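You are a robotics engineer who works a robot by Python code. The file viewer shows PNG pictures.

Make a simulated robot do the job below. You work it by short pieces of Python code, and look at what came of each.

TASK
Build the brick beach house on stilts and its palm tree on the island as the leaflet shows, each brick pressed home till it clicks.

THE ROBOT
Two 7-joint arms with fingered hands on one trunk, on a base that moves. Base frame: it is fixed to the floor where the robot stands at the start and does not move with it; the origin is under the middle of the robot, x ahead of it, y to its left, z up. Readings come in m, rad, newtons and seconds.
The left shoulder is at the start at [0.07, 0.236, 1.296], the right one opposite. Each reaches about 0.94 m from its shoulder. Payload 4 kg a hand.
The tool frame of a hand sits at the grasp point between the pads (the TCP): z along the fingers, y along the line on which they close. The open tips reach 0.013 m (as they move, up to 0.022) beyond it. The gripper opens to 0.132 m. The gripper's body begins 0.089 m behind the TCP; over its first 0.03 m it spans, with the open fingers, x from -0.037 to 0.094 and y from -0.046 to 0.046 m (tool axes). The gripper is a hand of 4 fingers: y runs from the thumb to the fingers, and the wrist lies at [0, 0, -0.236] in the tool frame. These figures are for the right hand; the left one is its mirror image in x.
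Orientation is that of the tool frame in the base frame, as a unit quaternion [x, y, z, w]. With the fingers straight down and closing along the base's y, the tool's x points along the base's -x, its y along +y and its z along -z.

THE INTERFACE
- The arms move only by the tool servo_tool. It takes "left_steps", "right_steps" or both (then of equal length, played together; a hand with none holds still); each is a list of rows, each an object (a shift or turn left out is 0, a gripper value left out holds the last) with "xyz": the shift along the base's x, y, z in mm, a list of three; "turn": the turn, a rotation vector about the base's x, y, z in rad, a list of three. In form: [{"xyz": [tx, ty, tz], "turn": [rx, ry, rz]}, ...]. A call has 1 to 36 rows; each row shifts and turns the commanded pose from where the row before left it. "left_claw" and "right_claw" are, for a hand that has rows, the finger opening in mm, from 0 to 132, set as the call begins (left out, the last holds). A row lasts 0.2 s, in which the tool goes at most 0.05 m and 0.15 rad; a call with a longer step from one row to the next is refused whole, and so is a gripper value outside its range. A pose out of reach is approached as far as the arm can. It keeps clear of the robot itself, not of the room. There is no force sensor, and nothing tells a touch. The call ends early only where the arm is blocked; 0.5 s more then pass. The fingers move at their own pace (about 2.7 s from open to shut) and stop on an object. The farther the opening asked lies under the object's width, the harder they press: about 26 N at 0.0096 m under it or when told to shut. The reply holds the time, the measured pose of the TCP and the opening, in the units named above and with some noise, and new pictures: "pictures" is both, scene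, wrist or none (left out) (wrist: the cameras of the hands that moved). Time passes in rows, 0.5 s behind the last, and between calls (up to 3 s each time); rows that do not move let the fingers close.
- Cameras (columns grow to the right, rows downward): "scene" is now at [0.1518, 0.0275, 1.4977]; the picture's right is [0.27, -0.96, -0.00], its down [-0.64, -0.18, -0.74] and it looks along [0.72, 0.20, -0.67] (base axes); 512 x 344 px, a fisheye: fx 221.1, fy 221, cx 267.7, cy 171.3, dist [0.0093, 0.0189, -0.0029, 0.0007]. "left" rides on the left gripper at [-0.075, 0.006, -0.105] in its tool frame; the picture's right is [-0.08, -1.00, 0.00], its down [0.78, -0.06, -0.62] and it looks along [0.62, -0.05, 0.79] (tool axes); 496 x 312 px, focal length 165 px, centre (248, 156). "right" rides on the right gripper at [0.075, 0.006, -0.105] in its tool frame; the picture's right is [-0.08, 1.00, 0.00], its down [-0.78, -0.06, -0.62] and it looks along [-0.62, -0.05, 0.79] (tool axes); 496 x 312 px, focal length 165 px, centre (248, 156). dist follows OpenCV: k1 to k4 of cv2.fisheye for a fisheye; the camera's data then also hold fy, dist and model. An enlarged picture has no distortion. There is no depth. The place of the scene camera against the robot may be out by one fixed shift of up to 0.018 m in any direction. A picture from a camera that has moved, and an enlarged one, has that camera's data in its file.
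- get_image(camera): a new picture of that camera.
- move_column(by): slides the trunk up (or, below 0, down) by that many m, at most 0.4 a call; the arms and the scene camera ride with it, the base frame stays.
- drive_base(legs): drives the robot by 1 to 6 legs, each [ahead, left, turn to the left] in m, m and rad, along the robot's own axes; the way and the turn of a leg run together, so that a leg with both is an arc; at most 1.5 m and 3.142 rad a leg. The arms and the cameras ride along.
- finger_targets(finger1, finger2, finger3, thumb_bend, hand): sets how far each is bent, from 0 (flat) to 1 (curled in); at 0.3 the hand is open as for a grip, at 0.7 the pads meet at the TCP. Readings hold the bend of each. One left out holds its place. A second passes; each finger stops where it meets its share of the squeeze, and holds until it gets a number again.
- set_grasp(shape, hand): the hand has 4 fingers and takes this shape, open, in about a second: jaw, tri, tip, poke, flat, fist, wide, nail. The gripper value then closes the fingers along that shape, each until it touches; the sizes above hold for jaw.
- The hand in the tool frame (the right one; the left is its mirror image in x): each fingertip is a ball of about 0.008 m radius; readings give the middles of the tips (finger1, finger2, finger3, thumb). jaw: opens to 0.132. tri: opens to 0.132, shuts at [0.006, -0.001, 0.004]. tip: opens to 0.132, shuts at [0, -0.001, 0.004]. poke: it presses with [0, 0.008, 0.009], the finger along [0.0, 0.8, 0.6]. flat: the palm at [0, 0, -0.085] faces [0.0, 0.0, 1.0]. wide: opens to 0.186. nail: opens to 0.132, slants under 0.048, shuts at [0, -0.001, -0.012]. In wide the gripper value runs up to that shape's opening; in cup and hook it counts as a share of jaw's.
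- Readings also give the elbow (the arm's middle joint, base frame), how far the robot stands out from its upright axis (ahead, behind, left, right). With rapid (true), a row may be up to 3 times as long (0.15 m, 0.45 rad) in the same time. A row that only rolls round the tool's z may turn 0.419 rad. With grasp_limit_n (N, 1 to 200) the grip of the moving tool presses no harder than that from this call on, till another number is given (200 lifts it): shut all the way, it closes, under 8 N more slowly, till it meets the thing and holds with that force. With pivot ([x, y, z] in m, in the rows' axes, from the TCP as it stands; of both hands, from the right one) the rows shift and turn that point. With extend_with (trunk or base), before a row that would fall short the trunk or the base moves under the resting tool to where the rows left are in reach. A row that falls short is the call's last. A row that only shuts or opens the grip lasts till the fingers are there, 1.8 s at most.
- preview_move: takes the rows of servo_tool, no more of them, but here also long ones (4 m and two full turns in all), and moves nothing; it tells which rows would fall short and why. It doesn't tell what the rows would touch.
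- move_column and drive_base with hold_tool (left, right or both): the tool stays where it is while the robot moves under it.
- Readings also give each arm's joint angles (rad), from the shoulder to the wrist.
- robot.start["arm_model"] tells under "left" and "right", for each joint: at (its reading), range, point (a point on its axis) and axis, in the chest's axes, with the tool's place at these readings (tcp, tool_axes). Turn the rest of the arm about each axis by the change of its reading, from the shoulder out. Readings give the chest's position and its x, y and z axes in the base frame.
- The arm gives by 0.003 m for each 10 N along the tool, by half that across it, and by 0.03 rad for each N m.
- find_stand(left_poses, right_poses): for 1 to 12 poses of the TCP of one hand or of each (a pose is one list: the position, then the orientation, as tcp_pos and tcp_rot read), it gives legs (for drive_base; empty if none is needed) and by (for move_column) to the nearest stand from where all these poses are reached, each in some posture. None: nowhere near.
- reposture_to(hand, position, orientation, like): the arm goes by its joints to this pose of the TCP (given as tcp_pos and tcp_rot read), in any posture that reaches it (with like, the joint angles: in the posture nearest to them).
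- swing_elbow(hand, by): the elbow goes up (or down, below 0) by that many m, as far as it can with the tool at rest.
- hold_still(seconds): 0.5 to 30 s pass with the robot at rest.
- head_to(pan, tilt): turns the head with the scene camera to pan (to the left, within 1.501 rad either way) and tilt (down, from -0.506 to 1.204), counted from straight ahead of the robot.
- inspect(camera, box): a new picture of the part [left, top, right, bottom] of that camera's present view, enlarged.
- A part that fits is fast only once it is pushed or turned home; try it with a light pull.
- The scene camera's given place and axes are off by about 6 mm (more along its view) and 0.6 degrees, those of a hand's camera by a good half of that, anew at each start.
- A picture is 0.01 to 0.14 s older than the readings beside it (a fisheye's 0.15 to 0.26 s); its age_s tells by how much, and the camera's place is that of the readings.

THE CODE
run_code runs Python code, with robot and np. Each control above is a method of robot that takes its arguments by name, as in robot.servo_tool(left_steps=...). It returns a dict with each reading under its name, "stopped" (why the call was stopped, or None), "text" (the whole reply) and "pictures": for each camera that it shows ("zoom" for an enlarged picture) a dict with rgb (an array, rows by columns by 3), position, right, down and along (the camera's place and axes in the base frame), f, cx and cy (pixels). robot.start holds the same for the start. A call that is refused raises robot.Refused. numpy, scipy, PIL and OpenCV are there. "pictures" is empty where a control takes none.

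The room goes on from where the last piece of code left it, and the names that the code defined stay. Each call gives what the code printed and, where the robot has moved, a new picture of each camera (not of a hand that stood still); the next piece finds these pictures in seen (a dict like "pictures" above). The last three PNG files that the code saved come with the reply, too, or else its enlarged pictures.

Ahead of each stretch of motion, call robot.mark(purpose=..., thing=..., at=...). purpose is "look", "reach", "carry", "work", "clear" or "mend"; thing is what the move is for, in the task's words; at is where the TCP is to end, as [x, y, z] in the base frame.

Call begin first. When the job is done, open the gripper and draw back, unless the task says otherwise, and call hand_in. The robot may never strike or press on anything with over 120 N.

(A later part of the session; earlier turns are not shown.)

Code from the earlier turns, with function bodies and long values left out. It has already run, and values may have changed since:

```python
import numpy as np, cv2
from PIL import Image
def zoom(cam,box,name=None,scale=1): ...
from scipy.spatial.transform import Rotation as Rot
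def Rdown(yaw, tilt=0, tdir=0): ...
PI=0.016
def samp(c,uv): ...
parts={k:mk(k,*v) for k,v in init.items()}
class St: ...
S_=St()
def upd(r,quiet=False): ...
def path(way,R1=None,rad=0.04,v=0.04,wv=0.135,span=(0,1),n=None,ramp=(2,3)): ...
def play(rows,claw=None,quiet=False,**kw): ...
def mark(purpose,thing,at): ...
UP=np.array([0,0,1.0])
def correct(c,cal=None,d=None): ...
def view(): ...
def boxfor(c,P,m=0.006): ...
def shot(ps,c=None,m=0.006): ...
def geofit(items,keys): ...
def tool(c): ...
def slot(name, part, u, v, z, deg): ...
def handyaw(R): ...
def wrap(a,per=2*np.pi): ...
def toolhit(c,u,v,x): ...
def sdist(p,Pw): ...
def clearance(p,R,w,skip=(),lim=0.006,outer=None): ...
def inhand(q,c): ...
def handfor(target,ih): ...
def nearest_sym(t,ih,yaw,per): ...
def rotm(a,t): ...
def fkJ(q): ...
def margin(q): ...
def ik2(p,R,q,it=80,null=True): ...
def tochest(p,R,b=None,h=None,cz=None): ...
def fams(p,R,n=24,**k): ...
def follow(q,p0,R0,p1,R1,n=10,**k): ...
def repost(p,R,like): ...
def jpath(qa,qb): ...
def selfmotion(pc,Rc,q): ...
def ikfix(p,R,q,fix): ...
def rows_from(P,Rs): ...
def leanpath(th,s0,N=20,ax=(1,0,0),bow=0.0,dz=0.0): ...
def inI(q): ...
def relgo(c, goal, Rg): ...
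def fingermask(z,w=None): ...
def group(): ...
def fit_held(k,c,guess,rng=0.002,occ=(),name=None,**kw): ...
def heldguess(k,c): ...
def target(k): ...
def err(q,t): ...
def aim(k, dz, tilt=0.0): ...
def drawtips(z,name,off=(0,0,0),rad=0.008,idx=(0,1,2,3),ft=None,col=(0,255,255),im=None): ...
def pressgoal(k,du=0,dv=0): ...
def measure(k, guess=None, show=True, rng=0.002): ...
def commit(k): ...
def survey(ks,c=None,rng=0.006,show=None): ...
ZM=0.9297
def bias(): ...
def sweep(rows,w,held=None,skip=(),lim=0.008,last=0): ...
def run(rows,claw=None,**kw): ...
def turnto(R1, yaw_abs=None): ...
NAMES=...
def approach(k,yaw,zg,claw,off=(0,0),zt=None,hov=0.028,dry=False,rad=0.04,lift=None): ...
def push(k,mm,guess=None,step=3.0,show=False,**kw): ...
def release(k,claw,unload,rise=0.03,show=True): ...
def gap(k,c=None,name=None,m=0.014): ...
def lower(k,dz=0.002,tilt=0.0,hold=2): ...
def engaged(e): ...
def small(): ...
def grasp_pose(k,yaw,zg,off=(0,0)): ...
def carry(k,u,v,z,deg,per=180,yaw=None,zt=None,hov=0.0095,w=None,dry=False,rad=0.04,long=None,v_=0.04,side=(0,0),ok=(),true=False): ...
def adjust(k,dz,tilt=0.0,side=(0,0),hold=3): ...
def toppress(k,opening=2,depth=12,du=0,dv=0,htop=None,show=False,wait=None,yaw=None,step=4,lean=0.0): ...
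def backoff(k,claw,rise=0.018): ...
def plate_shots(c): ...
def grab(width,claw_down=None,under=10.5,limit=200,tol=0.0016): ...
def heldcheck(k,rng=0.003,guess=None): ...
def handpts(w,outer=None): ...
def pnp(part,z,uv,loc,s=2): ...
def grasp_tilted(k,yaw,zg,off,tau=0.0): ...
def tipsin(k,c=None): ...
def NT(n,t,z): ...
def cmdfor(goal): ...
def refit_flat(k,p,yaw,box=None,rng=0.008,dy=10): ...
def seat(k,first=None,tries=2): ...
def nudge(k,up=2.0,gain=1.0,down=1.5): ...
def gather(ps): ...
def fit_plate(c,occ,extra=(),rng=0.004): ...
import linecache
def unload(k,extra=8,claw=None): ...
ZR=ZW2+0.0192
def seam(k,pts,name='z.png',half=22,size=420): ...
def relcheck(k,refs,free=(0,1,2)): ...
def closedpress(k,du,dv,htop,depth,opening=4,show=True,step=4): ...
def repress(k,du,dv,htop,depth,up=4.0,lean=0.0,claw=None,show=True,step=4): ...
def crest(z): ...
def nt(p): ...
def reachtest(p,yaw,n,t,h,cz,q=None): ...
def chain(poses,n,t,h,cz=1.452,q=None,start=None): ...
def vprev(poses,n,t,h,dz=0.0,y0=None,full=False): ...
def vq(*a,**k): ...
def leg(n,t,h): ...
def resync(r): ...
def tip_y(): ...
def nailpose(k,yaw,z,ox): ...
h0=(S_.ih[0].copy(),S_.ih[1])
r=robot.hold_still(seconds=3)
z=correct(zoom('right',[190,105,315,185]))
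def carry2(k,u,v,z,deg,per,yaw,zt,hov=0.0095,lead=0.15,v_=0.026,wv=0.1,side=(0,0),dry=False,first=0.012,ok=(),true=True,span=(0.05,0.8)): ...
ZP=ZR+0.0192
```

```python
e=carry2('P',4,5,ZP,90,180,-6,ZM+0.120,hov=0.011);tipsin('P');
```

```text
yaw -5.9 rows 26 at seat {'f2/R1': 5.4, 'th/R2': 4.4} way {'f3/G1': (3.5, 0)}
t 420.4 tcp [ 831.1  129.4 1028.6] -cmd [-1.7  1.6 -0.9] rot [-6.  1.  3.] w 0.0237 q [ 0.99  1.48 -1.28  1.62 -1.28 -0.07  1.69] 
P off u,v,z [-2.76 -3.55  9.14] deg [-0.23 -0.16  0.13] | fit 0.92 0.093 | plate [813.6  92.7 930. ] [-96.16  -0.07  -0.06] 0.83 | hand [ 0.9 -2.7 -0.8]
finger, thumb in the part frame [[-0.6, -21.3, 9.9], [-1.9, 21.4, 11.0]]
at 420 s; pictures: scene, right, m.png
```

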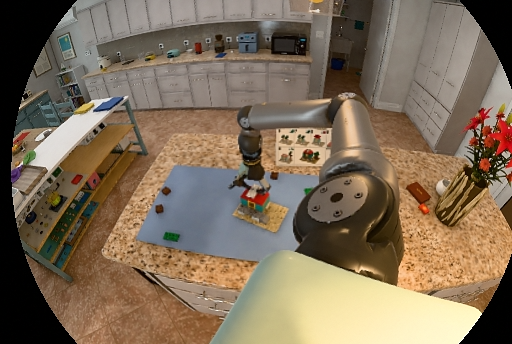

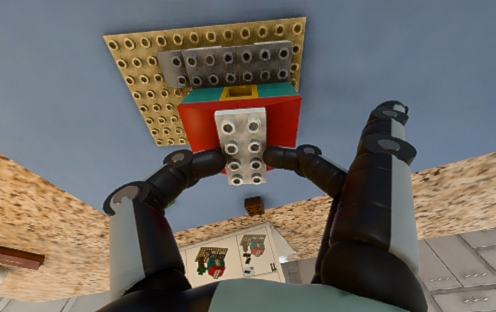

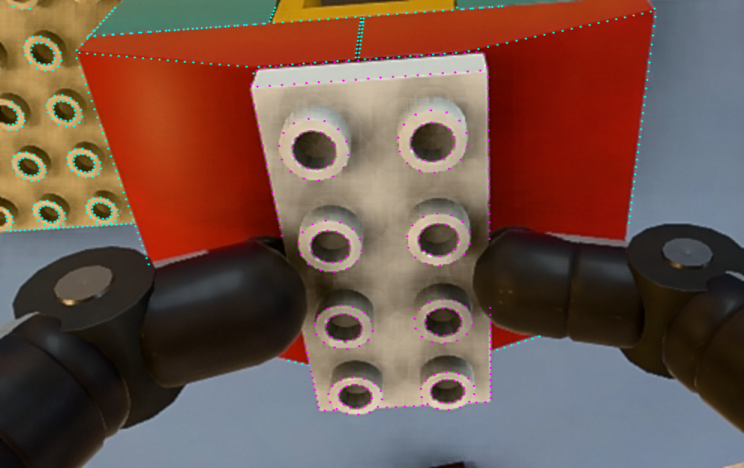

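```python
e=adjust('P',0.0068,0,(0,0));small()
```

```text
t 421.5 tcp [ 834.8  126.5 1026.4] -cmd [-1.2  1.8 -0.7] rot [-4.  3.  5.] w 0.0237 q [ 0.99  1.48 -1.29  1.61 -1.27 -0.06  1.68] 
P off u,v,z [-0.99  0.85  6.81] deg [-0.24 -0.09  0.12] | fit 0.93 0.085 | plate [813.9  93.1 930.2] [-96.14  -0.1   -0.05] 0.83 | hand [ 0.9 -2.7 -0.8]
at 422 s; pictures: scene, right, m.png
```

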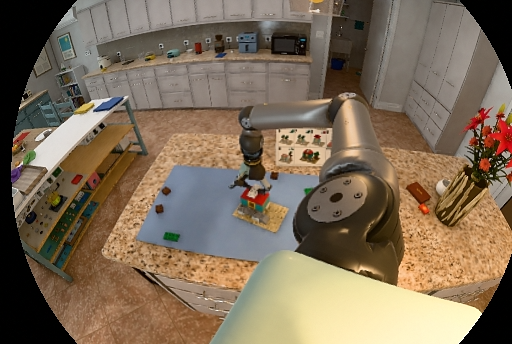

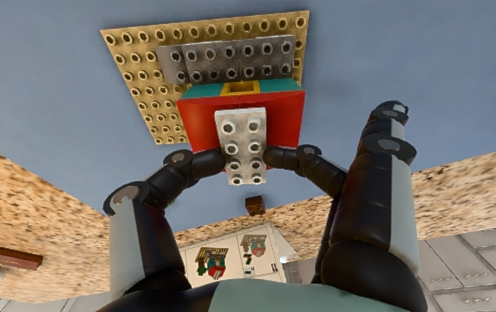

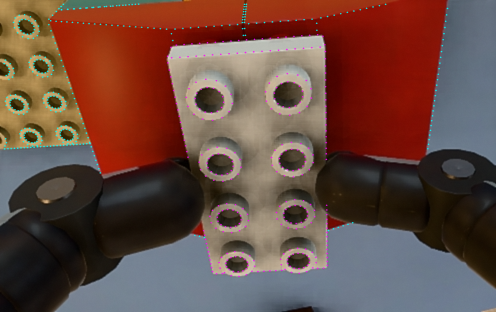

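```python
e=lower('P',dz=0.0024);tipsin('P');small()
```

```text
t 423.4 tcp [ 833.6  126.2 1023.3] -cmd [-1.5  2.4  0.6] rot [-4.  1.  7.] w 0.0246 q [ 0.98  1.48 -1.29  1.61 -1.26 -0.06  1.68] 
P off u,v,z [ 0.05 -0.38  3.74] deg [-0.01  0.07  0.01] | fit 0.94 0.082 | plate [814.4  94.1 930.3] [-96.16  -0.06  -0.09] 0.84 | hand [ 1.  -2.6 -1.1]
finger, thumb in the part frame [[-0.7, -21.3, 9.5], [-1.0, 21.6, 12.1]]
at 423 s; pictures: scene, right, m.png
```

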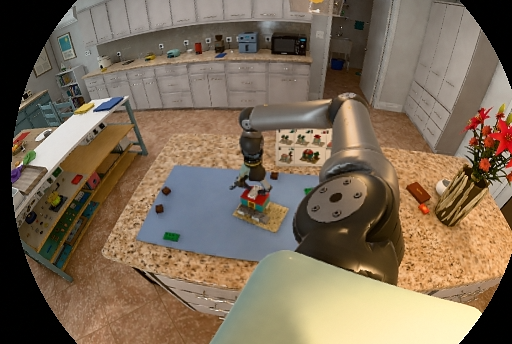

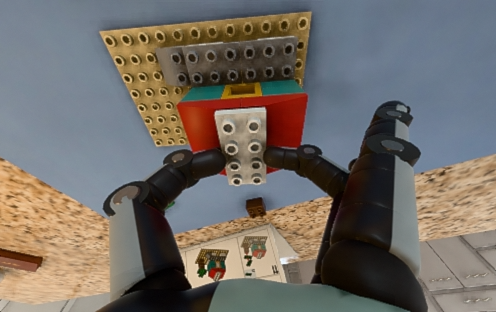

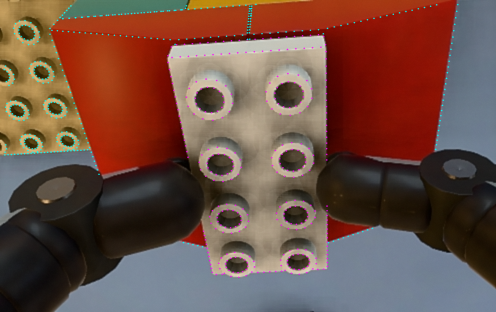

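```python
d=parts['I'].R.apply([0,0.4,0])
r=play([dict(xyz=[d[0],d[1],-1.5]),dict(xyz=[0,0,-2]),dict(xyz=[0,0,-1.5]),dict(xyz=[0,0,0])]);print(r['right_fingertips'],r['right_bend']);e=measure('P','on',show=True);tipsin('P');
```

```text
t 424.3 tcp [ 833.5  126.1 1021.1] -cmd [-2.   2.4  3.4] rot [0. 1. 3.] w 0.0255 q [ 0.98  1.48 -1.29  1.61 -1.26 -0.06  1.68] 
[[0.0232, 0.0908, -0.0024], [0.0002, 0.0193, -0.0124], [-0.0234, 0.0837, 0.0009], [0.0001, -0.0242, -0.0132]] [0.12, 0.69, 0.21, 0.5]
P off u,v,z [ 0.08 -0.4   3.43] deg [0.07 0.15 0.  ] | fit 0.94 0.089 | plate [813.7  93.6 930. ] [-96.15  -0.    -0.1 ] 0.84 | hand [ 1.  -2.6 -1.8]
finger, thumb in the part frame [[-0.6, -21.9, 10.6], [-1.0, 21.6, 11.3]]
at 424 s; pictures: scene, m.png
```

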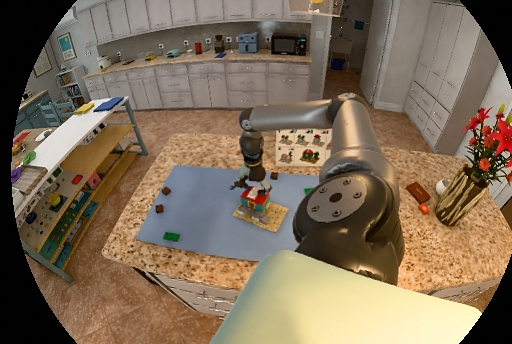

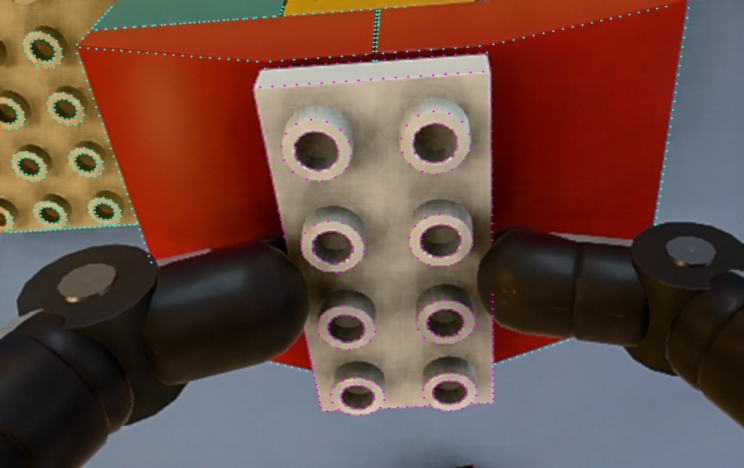

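```python
r=play([dict(xyz=[0,0,-1]),dict(xyz=[0,0,-2]),dict(xyz=[0,0,-3]),dict(xyz=[0,0,-3]),dict(xyz=[0,0,-3]),dict(xyz=[0,0,0])],claw=0,grasp_limit_n=20);print(r['right_fingertips'],r['right_bend'])
parts['P'].p-=UP*0.0015
e=measure('P','on',show=True,rng=0.003);tipsin('P');
```

```text
t 425.8 tcp [ 833.4  126.  1017.9] -cmd [-2.1  2.3 12.2] rot [-0. -3.  3.] w 0.0264 q [ 0.96  1.47 -1.29  1.6  -1.24 -0.07  1.68] 
[[0.0229, 0.0883, -0.0011], [0.0002, 0.0193, -0.0124], [-0.0226, 0.0787, 0.0041], [0.0003, -0.0242, -0.0138]] [0.15, 0.7, 0.26, 0.5]
P off u,v,z [ 0.04 -0.32  0.22] deg [-0.09 -0.04 -0.1 ] | fit 0.92 0.09 | plate [814.1  95.2 929.8] [-96.21  -0.06  -0.06] 0.83 | hand [ 1.  -2.4 -2.9]
finger, thumb in the part frame [[-0.6, -21.6, 9.7], [-0.7, 21.9, 10.8]]
at 426 s; pictures: scene, right, m.png
```

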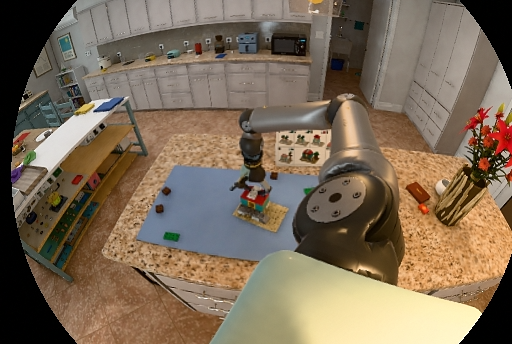

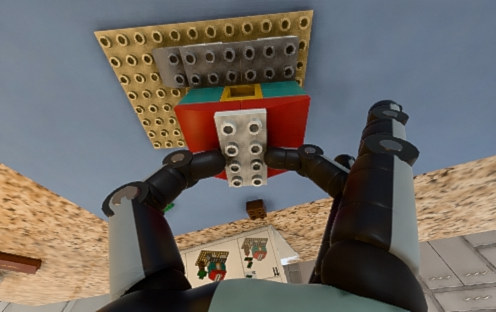

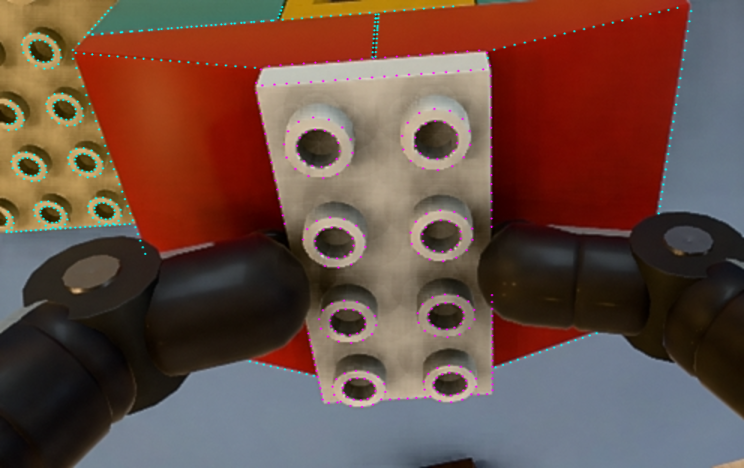

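```python
r=play([dict(xyz=[0,0,-2]),dict(xyz=[0,0,-2]),dict(xyz=[0,0,0])]);print(r['right_fingertips'],r['right_bend'])
e=measure('P','on',show=False);gap('P');seam('P',[(-32,0,0) if S_.slot[3]%360==90 else (32,0,0)],half=24)
zs=zoom('scene',[238,180,274,216],'l2.png',1.7)
```

```text
t 426.5 tcp [ 834.9  126.1 1016.3] -cmd [-0.6  2.4 14.6] rot [ 4. -4. -1.] w 0.028 q [ 0.96  1.47 -1.29  1.59 -1.24 -0.07  1.67] 
[[0.0229, 0.0883, -0.0011], [0.0, 0.0187, -0.0126], [-0.0231, 0.0777, 0.0049], [-0.0006, -0.0243, -0.015]] [0.15, 0.7, 0.26, 0.47]
P off u,v,z [-0.03 -0.37  0.23] deg [-0.04  0.1  -0.03] | fit 0.93 0.093 | plate [813.8  92.3 930.5] [-96.1   -0.06  -0.03] 0.83 | hand [ 0.9 -2.4 -4.3]
P gap -0.17 | with lean -0.16 [0.14 0.07] corners [-0.06 -0.1  -0.22 -0.26] inl 0.96 n 332
at 427 s; pictures: scene, z.png, l2.png
```

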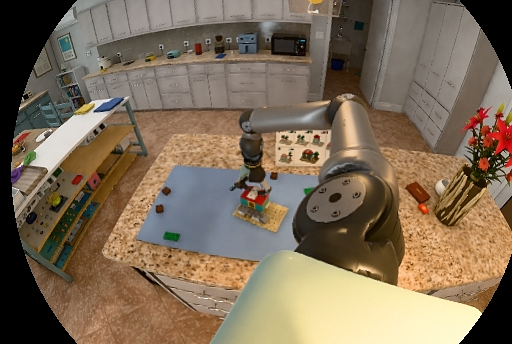

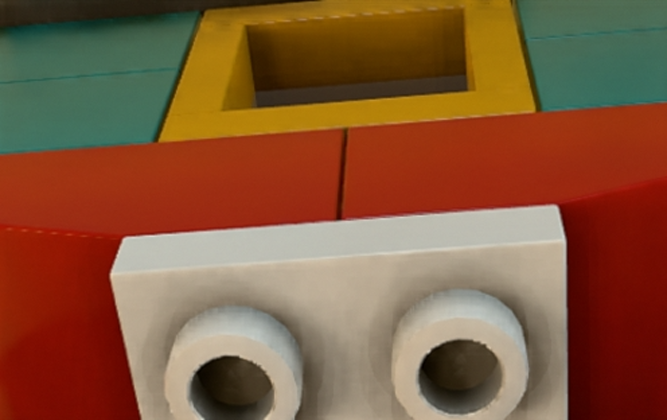

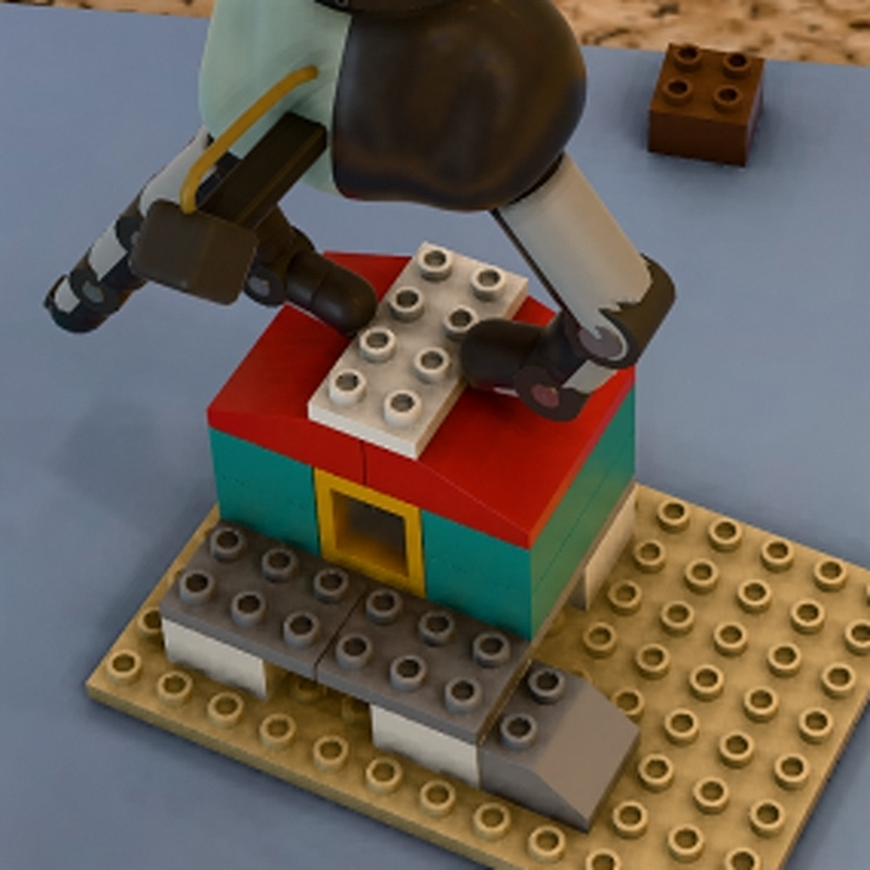

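```python
e=release('P',45,13,0.032,show=True);gap('P');commit('P')
```

```text
t 429.6 tcp [ 833.8  123.4 1045.9] -cmd [-1.7 -0.3 -0.8] rot [-2.  1.  5.] w 0.044 q [ 1.    1.51 -1.25  1.65 -1.32 -0.06  1.7 ] 
P off u,v,z [ 0.   -0.51  0.56] deg [-0.27 -0.13 -0.05] | fit 0.94 0.093 | plate [814.1  93.9 930.4] [-96.08  -0.05  -0.03] 0.82 | hand [ 1.6 -0.9 25.2]
P gap -0.16 | with lean -0.14 [0.14 0.03] corners [-0.05 -0.07 -0.21 -0.22] inl 0.99 n 361
at 430 s; pictures: scene, right, left, m.png
```

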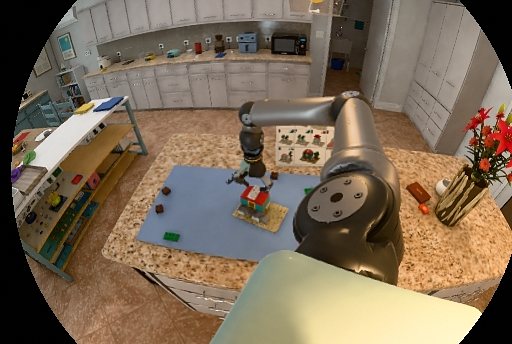

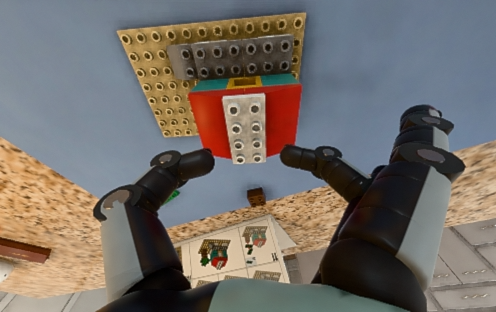

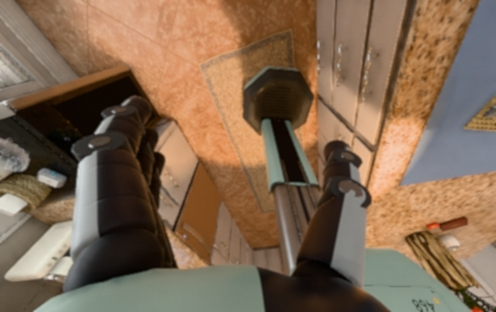

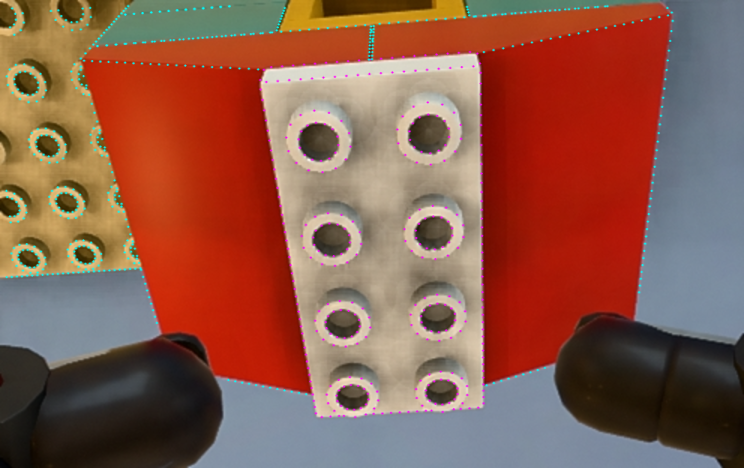

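```python
a=robot.inspect(camera='scene',box=[274,140,304,168])['pictures']['zoom']['rgb'];b=robot.inspect(camera='scene',box=[296,138,330,168])['pictures']['zoom']['rgb']
c_=robot.inspect(camera='right',box=[180,222,280,285])['pictures']['zoom']['rgb']
Image.fromarray(cv2.resize(np.hstack([a,b]),None,fx=1.3,fy=1.3,interpolation=cv2.INTER_CUBIC)).save('a.png');Image.fromarray(cv2.resize(c_[::-1,::-1],None,fx=2.4,fy=2.4,interpolation=cv2.INTER_CUBIC)).save('b.png')
import glob;print(sorted(f for f in glob.glob('*.png') if 'zoom' not in f))
```

```text
['a.png', 'b.png', 'c.png', 'g.png', 'l1.png', 'l2.png', 'l3.png', 'leaf.png', 'm.png', 'o1.png', 'o2.png', 'z.png']
at 430 s; pictures: a.png, b.png
```

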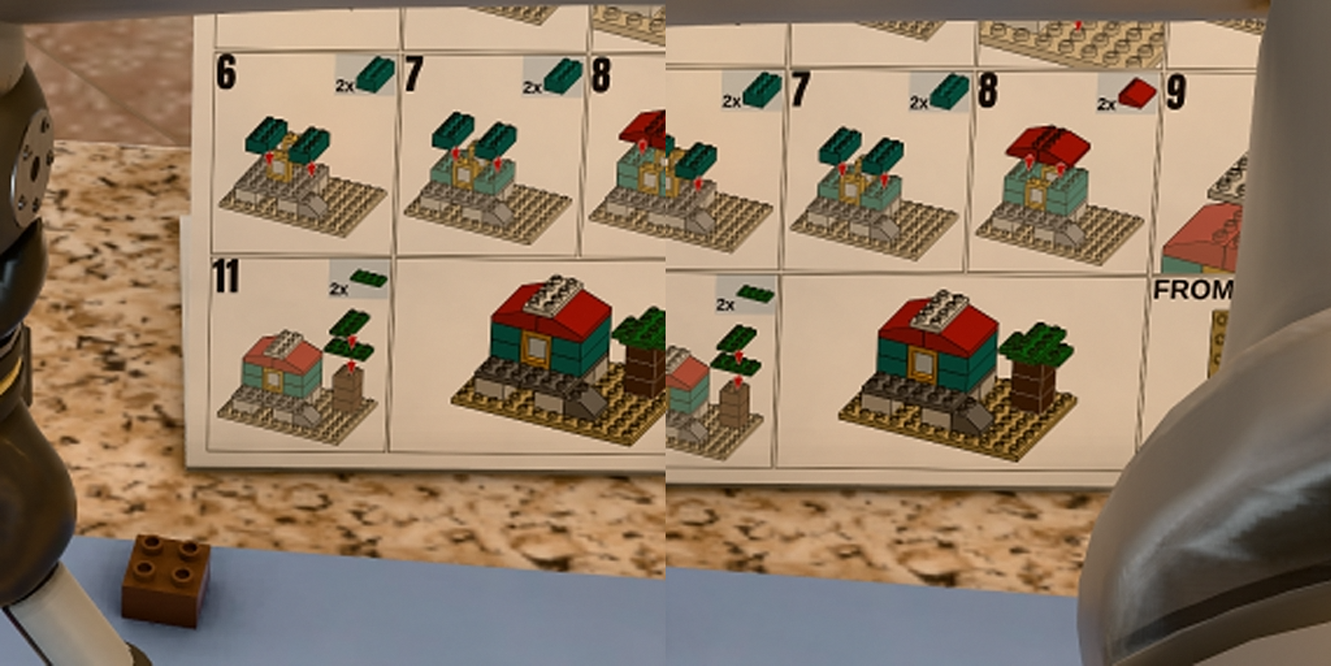

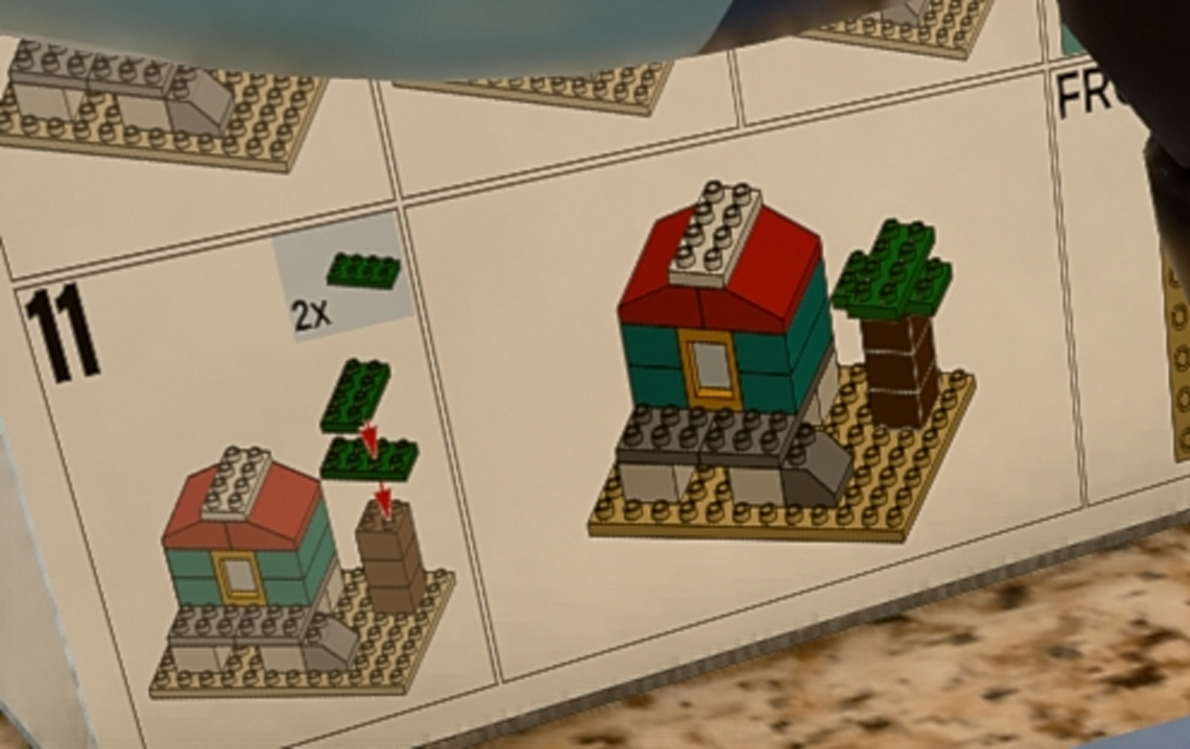

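```python
survey(['B1','G1'],c=S_.c,rng=0.012)
mark('reach',NAMES['B'],parts['B1'].p+UP*0.018)
r=robot.set_grasp(shape='tip',hand='right');upd(r);S_.tau=np.radians(1.2)
approach('B1',97,0.018,47,zt=ZM+0.122,dry=True)
t=slot('B1',parts['B1'],10,6,0.0064,0);Rn=Rdown(parts['I'].yaw+np.pi)*Rot.from_rotvec([-S_.tau,0,0])
for o in (0,0.5,1,1.5,2): print(o,clearance(t.p+UP*0.018,Rn,0.027,['B1'],outer=o,lim=0.01))
```

```text
B1 [1029.15  107.23  929.31] ypr deg [7.19 0.   0.  ] {'n': 247, 'inl': np.float64(0.95), 'rms': 0.105, 'sd': array([0.75, 0.1 , 0.57, 4.88])}
G1 [998.06 -79.48 929.78] ypr deg [-61.05   0.     0.  ] {'n': 151, 'inl': np.float64(0.66), 'rms': 0.122, 'sd': array([1.  , 0.83, 0.88, 4.67])}
t 430.5 tcp [ 833.9  123.8 1045.6] -cmd [-1.6  0.1 -1.1] rot [-2.  1.  5.] w 0.1303 q [ 1.    1.5  -1.25  1.65 -1.32 -0.06  1.69] 
yaw -262.8 rows 18 at grasp {} way {}
every row is in reach
0 {'f2/I': 3.3, 'th/I': 2.1}
0.5 {'f2/I': 3.3, 'th/I': 2.1}
1 {'f2/I': 3.3, 'th/I': 2.1, 'f1/I': 9.6, 'f3/S': 2.4, 'f3/I': 9.7}
1.5 {'f2/I': 3.3, 'th/I': 2.1, 'f1/I': 6.5, 'f3/S': -2.7, 'f3/I': 6.5}
2 {'f2/I': 3.3, 'th/I': 2.1, 'f1/I': 3.4, 'f3/S': -5.2, 'f3/I': 3.4}
at 430 s; pictures: scene, right, 1372_zoom.png, 1373_zoom.png
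```

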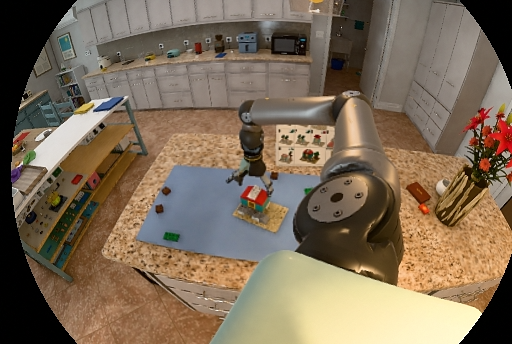

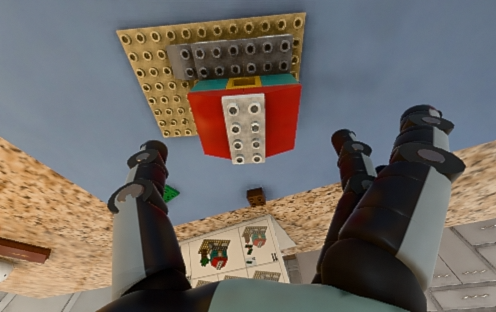

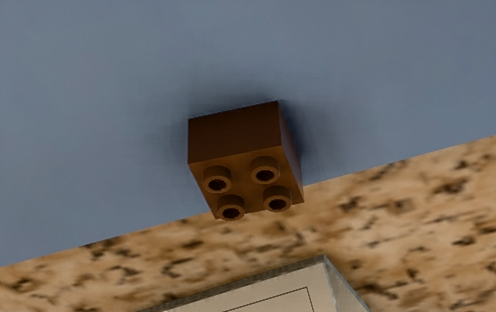

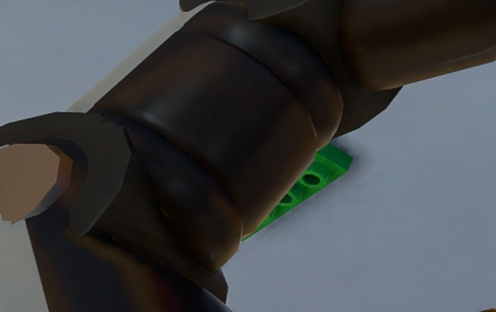

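```python
approach('B1',97,0.018,47,zt=ZM+0.122)
```

```text
yaw -262.8 rows 18 at grasp {} way {}
t 434.6 tcp [1028.2  110.9  975.7] -cmd [-1.   3.8 -0.3] rot [-2.  2.  3.] w 0.0469 q [ 1.21  1.01 -2.05  0.3  -1.07  0.68 -0.73] 
B1 [1028.68  107.9   929.97] ypr deg [7.22 0.   0.  ] {'n': 229, 'inl': np.float64(0.98), 'rms': 0.088, 'sd': array([0.06, 0.2 , 0.36, 4.69])}
at 435 s; pictures: scene, right, l1.png
```

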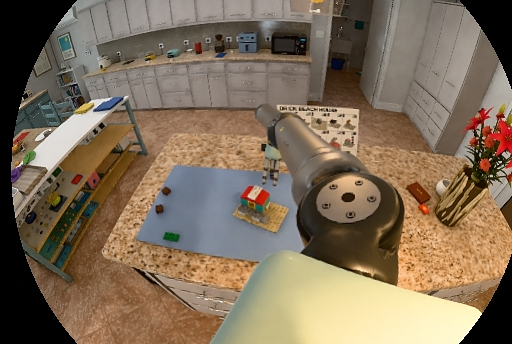

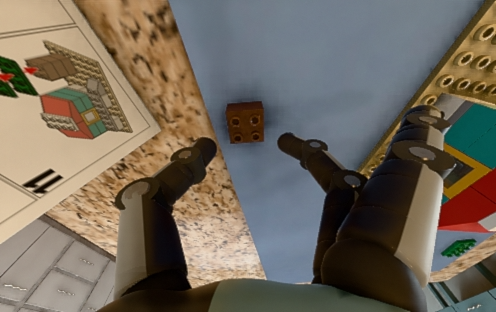

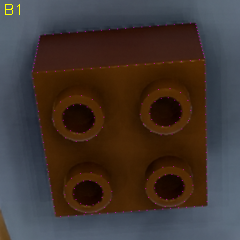

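```python
tx=robot.preview_move(right_steps=[dict(xyz=[0,-1,-10])]*3)['text'].split('\n')[0];print(tx)
if tx.startswith('every'):
    grab(31.8,under=8);tipsin('B1')
    carry('B1',10,6,0.0064,0,per=90,zt=ZM+0.06,dry=True)
```

```text
every row is in reach
fix [  0.4  -3.9 -28.4] {} {}
B1 [1029.03  108.6   929.27] ypr deg [7.13 0.   0.  ] {'n': 222, 'inl': np.float64(0.98), 'rms': 0.094, 'sd': array([0.06, 0.23, 0.31, 5.12])}
left [-0.3  1.  -1. ]
t 438.0 tcp [1029.6  107.8  947.1] -cmd [ 0.   4.7 -0.5] rot [ 3. -2.  2.] w 0.0294 q [ 1.13  0.98 -2.11  0.28 -0.94  0.75 -0.61] 
[[0.0231, 0.0913, -0.0026], [0.0, 0.0196, 0.0038], [-0.0231, 0.0926, -0.0051], [-0.0001, -0.0223, 0.0034]] [0.13, 0.63, 0.12, 0.61]
held [-0.2 -1.6 16. ] [-89.9  -0.9  -0.3] 0.97 0.098
finger, thumb in the part frame [[-21.0, -0.2, 12.6], [20.9, -0.2, 12.3]]
yaw 83.8 rows 13 at seat {'f2/I': 1.1, 'th/I': 0.3, 'f3/S': 2.5} way {'f3/Y1': (1.5, 3), 'f3/T1': (-3.4, 4), 'f3/R2': (-12.5, 4), 'f3/P': (1.4, 3)}
every row is in reach
at 438 s; pictures: scene, right, g.png
```

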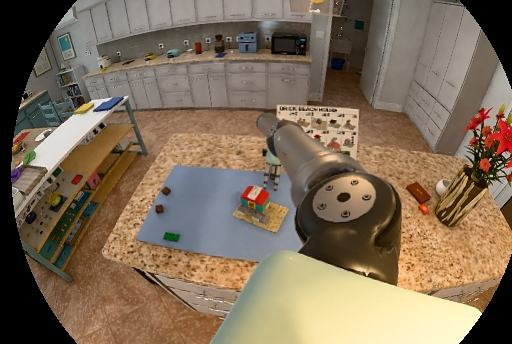

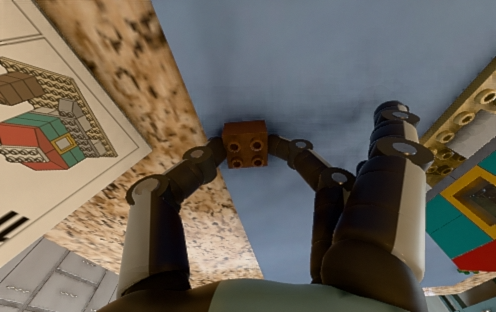

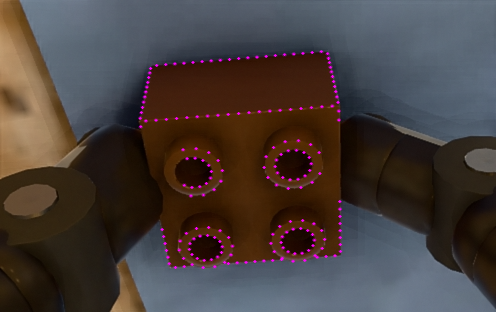

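```python
def uvz(u,v,z): return np.r_[parts['I'].w(np.array([(u-6)*PI,(v-4)*PI,0]))[:2],ZM+z]
def carry3(k,u,v,z,deg,per,yaw,via,hov=0.0095,v_=0.035,wv=0.125,side=(0,0),dry=False,ok=(),true=False,span=(0.08,0.8),rad=0.04,over=0.025,tight=2):
    yaw=np.radians(yaw);tp,tR=tool(S_.c);ih=S_.ih if true else (S_.ih[0],tR.inv()*Rot.from_euler('z',parts[k].yaw))
    deg=min([deg+per*j for j in range(int(360/per))],key=lambda d:abs(wrap(handyaw(handfor(slot(k,parts[k],u,v,z,d),ih)[1])-yaw)))
    S_.slot=(u,v,z,deg);hp,hR=handfor(target(k),ih);S_.b=bias();gc=hp-np.array([0.0,0.0015,0.0005])+parts['I'].R.apply([side[0],side[1],0])
    rows=path(list(via)+[gc+UP*(hov+over),gc+UP*hov],hR,span=span,rad=rad,v=v_,wv=wv,ramp=(2,4))+[dict(xyz=[0,0,0])]*2
    w=S_.last['right_grip_width'];sw=sweep(rows,w,k,last=6,lim=0.012);print('yaw',round(np.degrees(wrap(handyaw(hR))),1),'rows',len(rows),'at seat',clearance(hp,hR,w,[k]),'way',sw)
    if dry: print(robot.preview_move(right_steps=rows[:36])['text'].split('\n')[0]);return rows
    if any(v[0]<tight and n_ not in ok for n_,v in sw.items()): raise RuntimeError('tight')
    mark('carry',NAMES[k[0]],hp);run(rows)
    return measure(k)
via=[S_.p+UP*0.025,uvz(11,14,0.058)]
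carry3('B1',10,6,0.0064,0,90,84,via,dry=True,hov=0.011);
```

```text
yaw 83.8 rows 13 at seat {'f2/I': 1.1, 'th/I': 0.3, 'f3/S': 2.5} way {}
every row is in reach
at 438 s; pictures: scene
```

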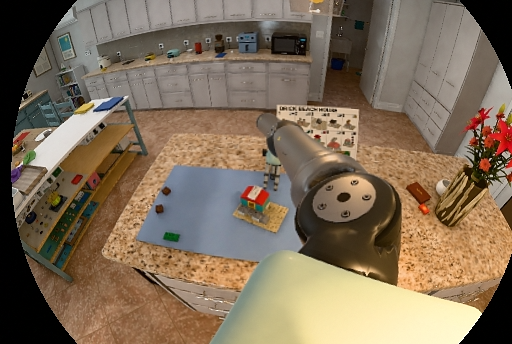

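```python
e=carry3('B1',10,6,0.0064,0,90,84,via,hov=0.011,v_=0.028);print(S_.last['right_fingertips'])
```

```text
yaw 83.8 rows 15 at seat {'f2/I': 1.1, 'th/I': 0.3, 'f3/S': 2.5} way {}
t 441.8 tcp [837.8  28.1 965.1] -cmd [-0.   2.8  1.7] rot [0. 0. 1.] w 0.0284 q [ 1.08  1.66 -1.71  1.74 -0.95 -0.04  0.06] 
B1 off u,v,z [-1.62 -2.29 10.58] deg [ 0.04 -0.57  0.21] | fit 0.94 0.095 | plate [815.2  94.1 930.3] [-96.16   0.02   0.07] 0.82 | hand [-0.2 -1.7 17. ]
[[0.0227, 0.0774, 0.004], [-0.0005, 0.0198, 0.005], [-0.0223, 0.078, 0.0044], [-0.0001, -0.0223, 0.0034]]
at 442 s; pictures: scene, right, m.png
```

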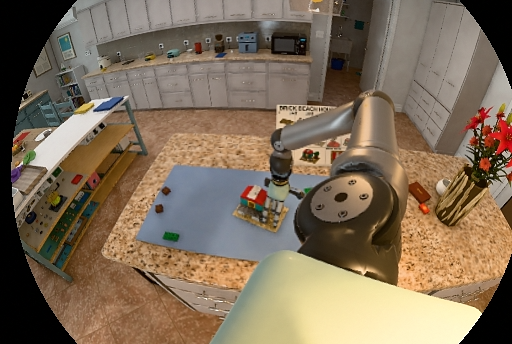

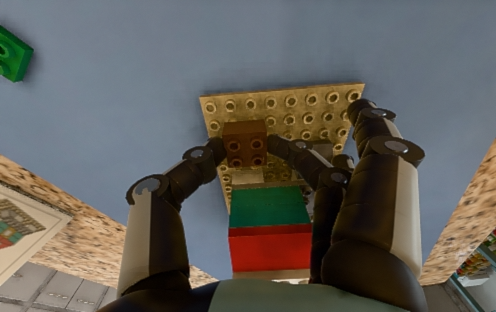

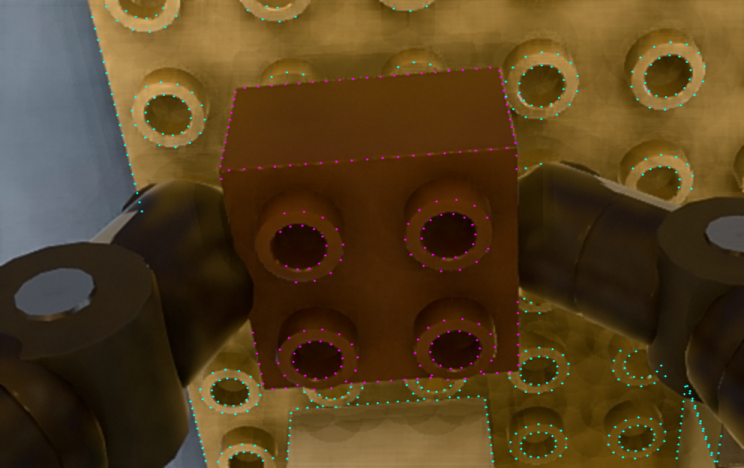

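```python
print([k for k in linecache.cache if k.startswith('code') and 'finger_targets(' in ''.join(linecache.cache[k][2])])
tp,tR=tool(S_.c);f3=tp+tR.apply(S_.last['right_fingertips'][2]);print('f3 to step',sdist(parts['S'],f3[None])*1e3-8)
e=adjust('B1',0.009,0,(0,0));small()
tp,tR=tool(S_.c);f3=tp+tR.apply(S_.last['right_fingertips'][2]);print('f3 to step',sdist(parts['S'],f3[None])*1e3-8,S_.last['right_bend'])
```

```text
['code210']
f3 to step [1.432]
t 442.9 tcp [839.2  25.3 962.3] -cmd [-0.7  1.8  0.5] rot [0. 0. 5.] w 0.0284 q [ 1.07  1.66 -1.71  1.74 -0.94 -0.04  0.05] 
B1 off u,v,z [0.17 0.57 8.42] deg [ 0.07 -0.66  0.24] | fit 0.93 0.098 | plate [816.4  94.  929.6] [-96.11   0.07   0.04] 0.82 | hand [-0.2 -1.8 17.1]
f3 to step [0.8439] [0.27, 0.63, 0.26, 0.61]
at 443 s; pictures: scene, m.png
```

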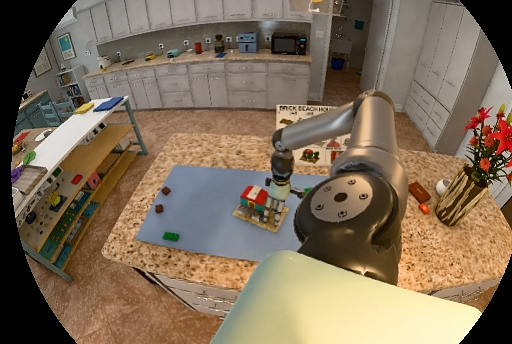

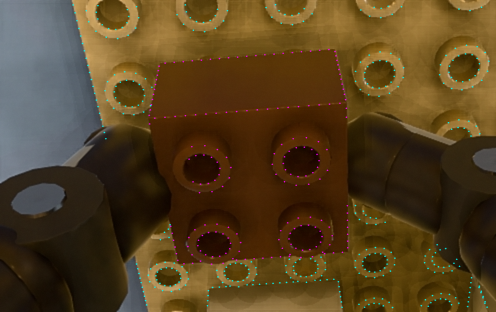

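```python
r=robot.finger_targets(finger1=0.02,finger3=0.02,hand='right');upd(r);print(r['right_fingertips'],r['right_bend'])
e=measure('B1');tipsin('B1');
```

```text
t 443.9 tcp [839.1  25.3 962.1] -cmd [-0.8  1.8  0.3] rot [0. 0. 5.] w 0.1129 q [ 1.07  1.66 -1.71  1.74 -0.94 -0.04  0.05] 
[[0.0221, 0.1009, -0.0116], [-0.0005, 0.0198, 0.005], [-0.0227, 0.1016, -0.011], [-0.0001, -0.0223, 0.0034]] [0.02, 0.63, 0.02, 0.61]
B1 off u,v,z [0.2  0.45 8.29] deg [ 0.11 -0.63  0.21] | fit 0.94 0.101 | plate [816.4  93.9 929.6] [-96.11   0.07   0.04] 0.87 | hand [-0.3 -1.8 17.1]
finger, thumb in the part frame [[-21.3, 0.1, 12.5], [20.8, -0.2, 13.3]]
at 444 s; pictures: scene, right, m.png
```

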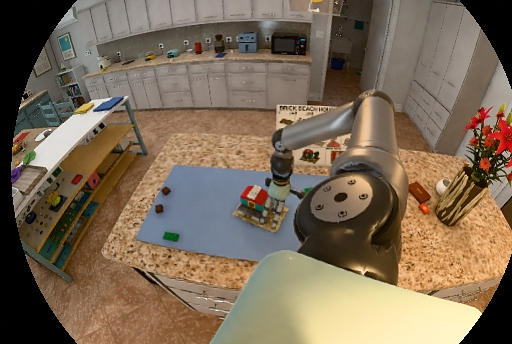

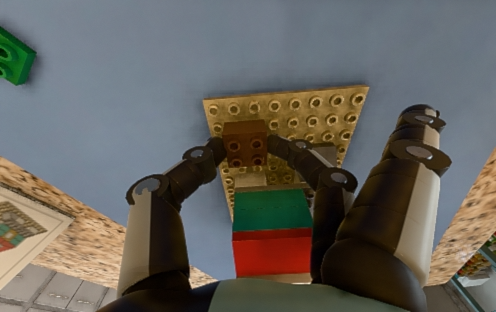

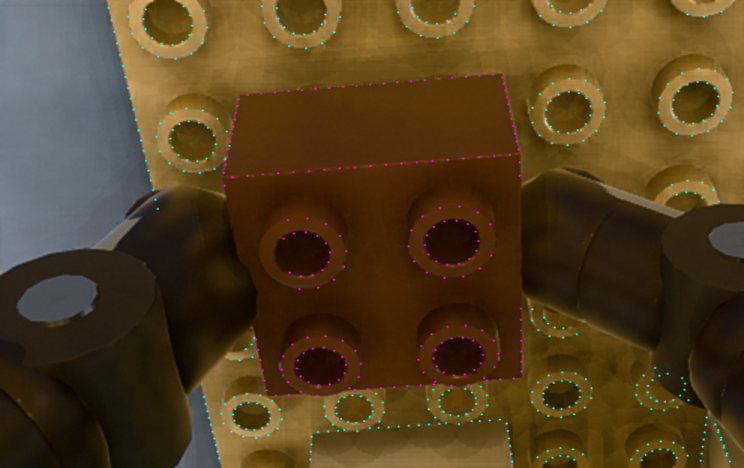

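```python
e=lower('B1',dz=0.002);small();print(S_.last['right_bend'])
```

```text
t 445.4 tcp [838.7  24.9 957.4] -cmd [-0.8  1.1  1.9] rot [-2.  3.  3.] w 0.1133 q [ 1.06  1.65 -1.72  1.73 -0.92 -0.04  0.06] 
B1 off u,v,z [ 0.52 -0.34  3.23] deg [ 0.2   0.11 -0.4 ] | fit 0.95 0.101 | plate [814.8  94.5 930.5] [-96.07   0.11   0.07] 0.86 | hand [-0.4 -1.8 17. ]
[0.01, 0.63, 0.02, 0.61]
at 445 s; pictures: scene, right, m.png
```

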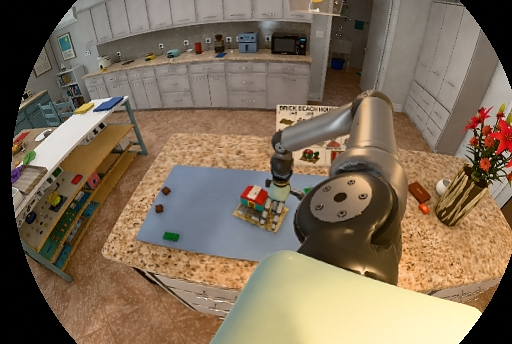

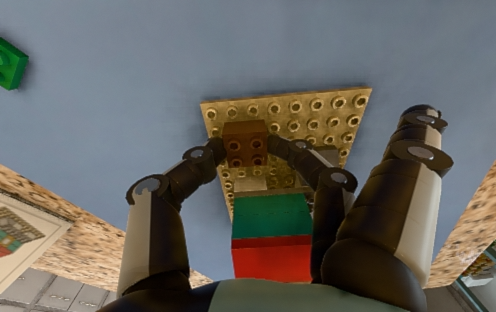

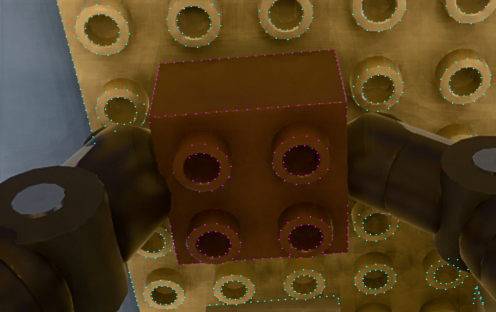

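```python
d=parts['I'].R.apply([-0.3,0.2,0])
r=play([dict(xyz=[d[0],d[1],-2]),dict(xyz=[0,0,-3]),dict(xyz=[0,0,-3]),dict(xyz=[0,0,-2.5])]);print(r['right_fingertips'],r['right_bend'])
parts['B1'].p-=UP*0.0015;e=measure('B1','on',rng=0.003);tipsin('B1');gap('B1');
```

```text
t 446.5 tcp [839.5  26.5 952.1] -cmd [-0.2  2.5  7.1] rot [ 1. -7. -3.] w 0.1134 q [ 1.06  1.63 -1.72  1.71 -0.91 -0.04  0.06] 
[[0.0228, 0.1021, -0.0117], [-0.0002, 0.0198, 0.0042], [-0.0233, 0.1019, -0.0124], [-0.0005, -0.0228, 0.0022]] [0.01, 0.63, 0.02, 0.6]
B1 off u,v,z [-0.69  0.11  1.15] deg [-0.3  -2.63 -0.13] | fit 0.93 0.094 | plate [814.8  93.7 930.8] [-96.21   0.05  -0.02] 0.88 | hand [ 0.3 -1.7 15.4]
finger, thumb in the part frame [[-21.4, 0.1, 11.3], [21.2, 0.2, 13.1]]
B1 gap 3.00 | with lean 2.04 [-0.34 -2.5 ] corners [2.84 1.44 2.65 1.25] inl 0.88 n 187
at 447 s; pictures: scene, right, m.png
```

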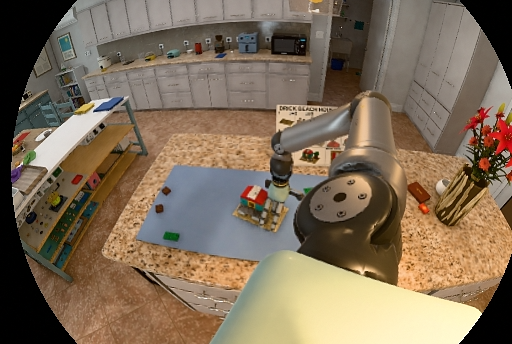

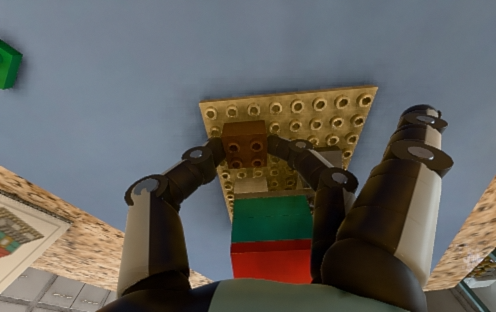

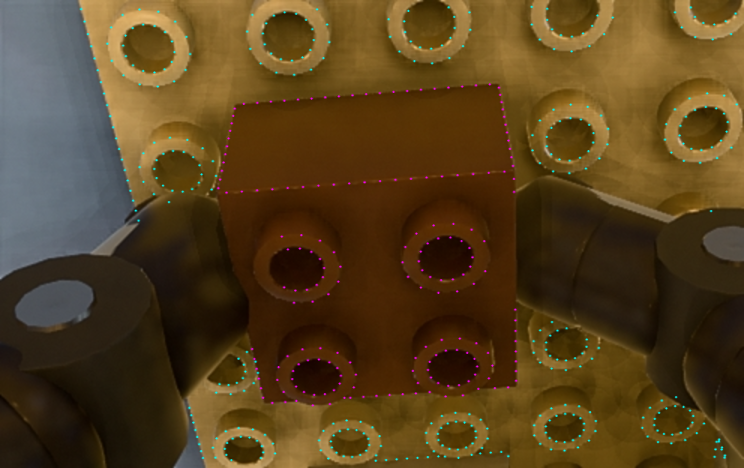

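```python
d=parts['I'].R.apply([1.0,0,0])
r=play([dict(xyz=[d[0],d[1],-2]),dict(xyz=[0,0,-2])]);print(r['right_fingertips'],r['right_bend'])
parts['B1'].p-=UP*0.0005;e=measure('B1','on',rng=0.003);tipsin('B1');gap('B1');
```

```text
t 447.1 tcp [839.1  27.3 952.6] -cmd [-0.5  4.3 11.6] rot [  1. -15.  -0.] w 0.1134 q [ 1.05  1.63 -1.72  1.71 -0.9  -0.05  0.07] 
[[0.0228, 0.1021, -0.0117], [-0.0002, 0.0198, 0.0042], [-0.0233, 0.1019, -0.0124], [-0.0005, -0.0228, 0.0022]] [0.01, 0.63, 0.02, 0.6]
B1 off u,v,z [-0.71  0.14  0.84] deg [ 0.53 -2.56 -0.12] | fit 0.92 0.092 | plate [815.7  94.  929.4] [-96.15   0.09   0.08] 0.87 | hand [ 0.3 -1.6 15.1]
finger, thumb in the part frame [[-21.3, 0.1, 11.2], [21.3, 0.1, 12.7]]
B1 gap 2.71 | with lean 1.68 [ 0.23 -2.49] corners [2.31 0.92 2.44 1.05] inl 0.88 n 187
at 447 s; pictures: scene, m.png
```

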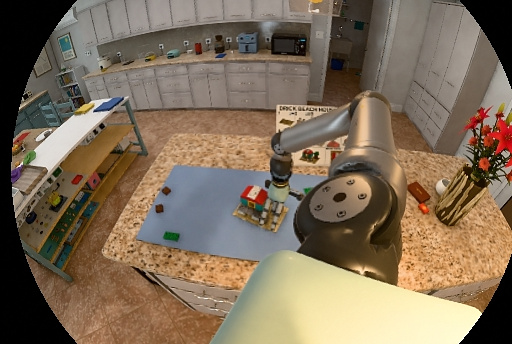

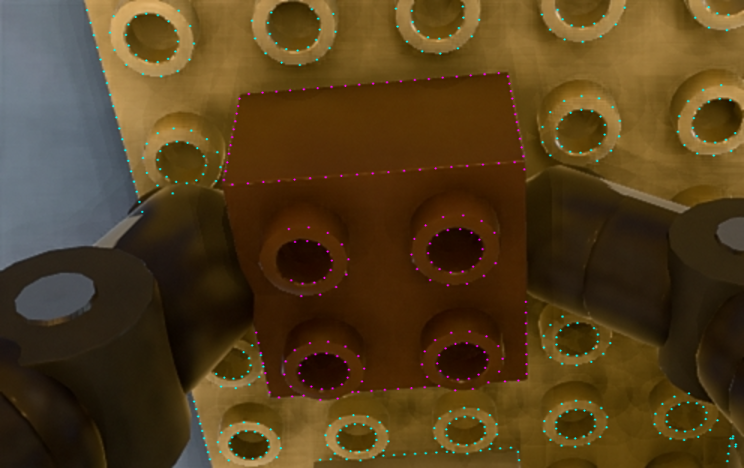

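```python
e=release('B1',42,10,0.025);print(S_.last['right_fingertips'])
```

```text
t 450.3 tcp [838.3  26.5 976.5] -cmd [-1.3  3.5  0.5] rot [ 0.  3. -0.] w 0.0421 q [ 1.07  1.68 -1.67  1.76 -0.97 -0.04  0.07] 
B1 off u,v,z [-0.6   0.05  0.78] deg [ 0.48 -2.25 -0.04] | fit 0.96 0.098 | plate [814.6  94.  929.6] [-96.22   0.04   0.08] 0.86 | hand [-0.5 -2.3 38. ]
[[0.0228, 0.1021, -0.0117], [0.0002, 0.0281, 0.0048], [-0.023, 0.1028, -0.012], [-0.0001, -0.0302, 0.003]]
at 450 s; pictures: scene, right, left, m.png
```

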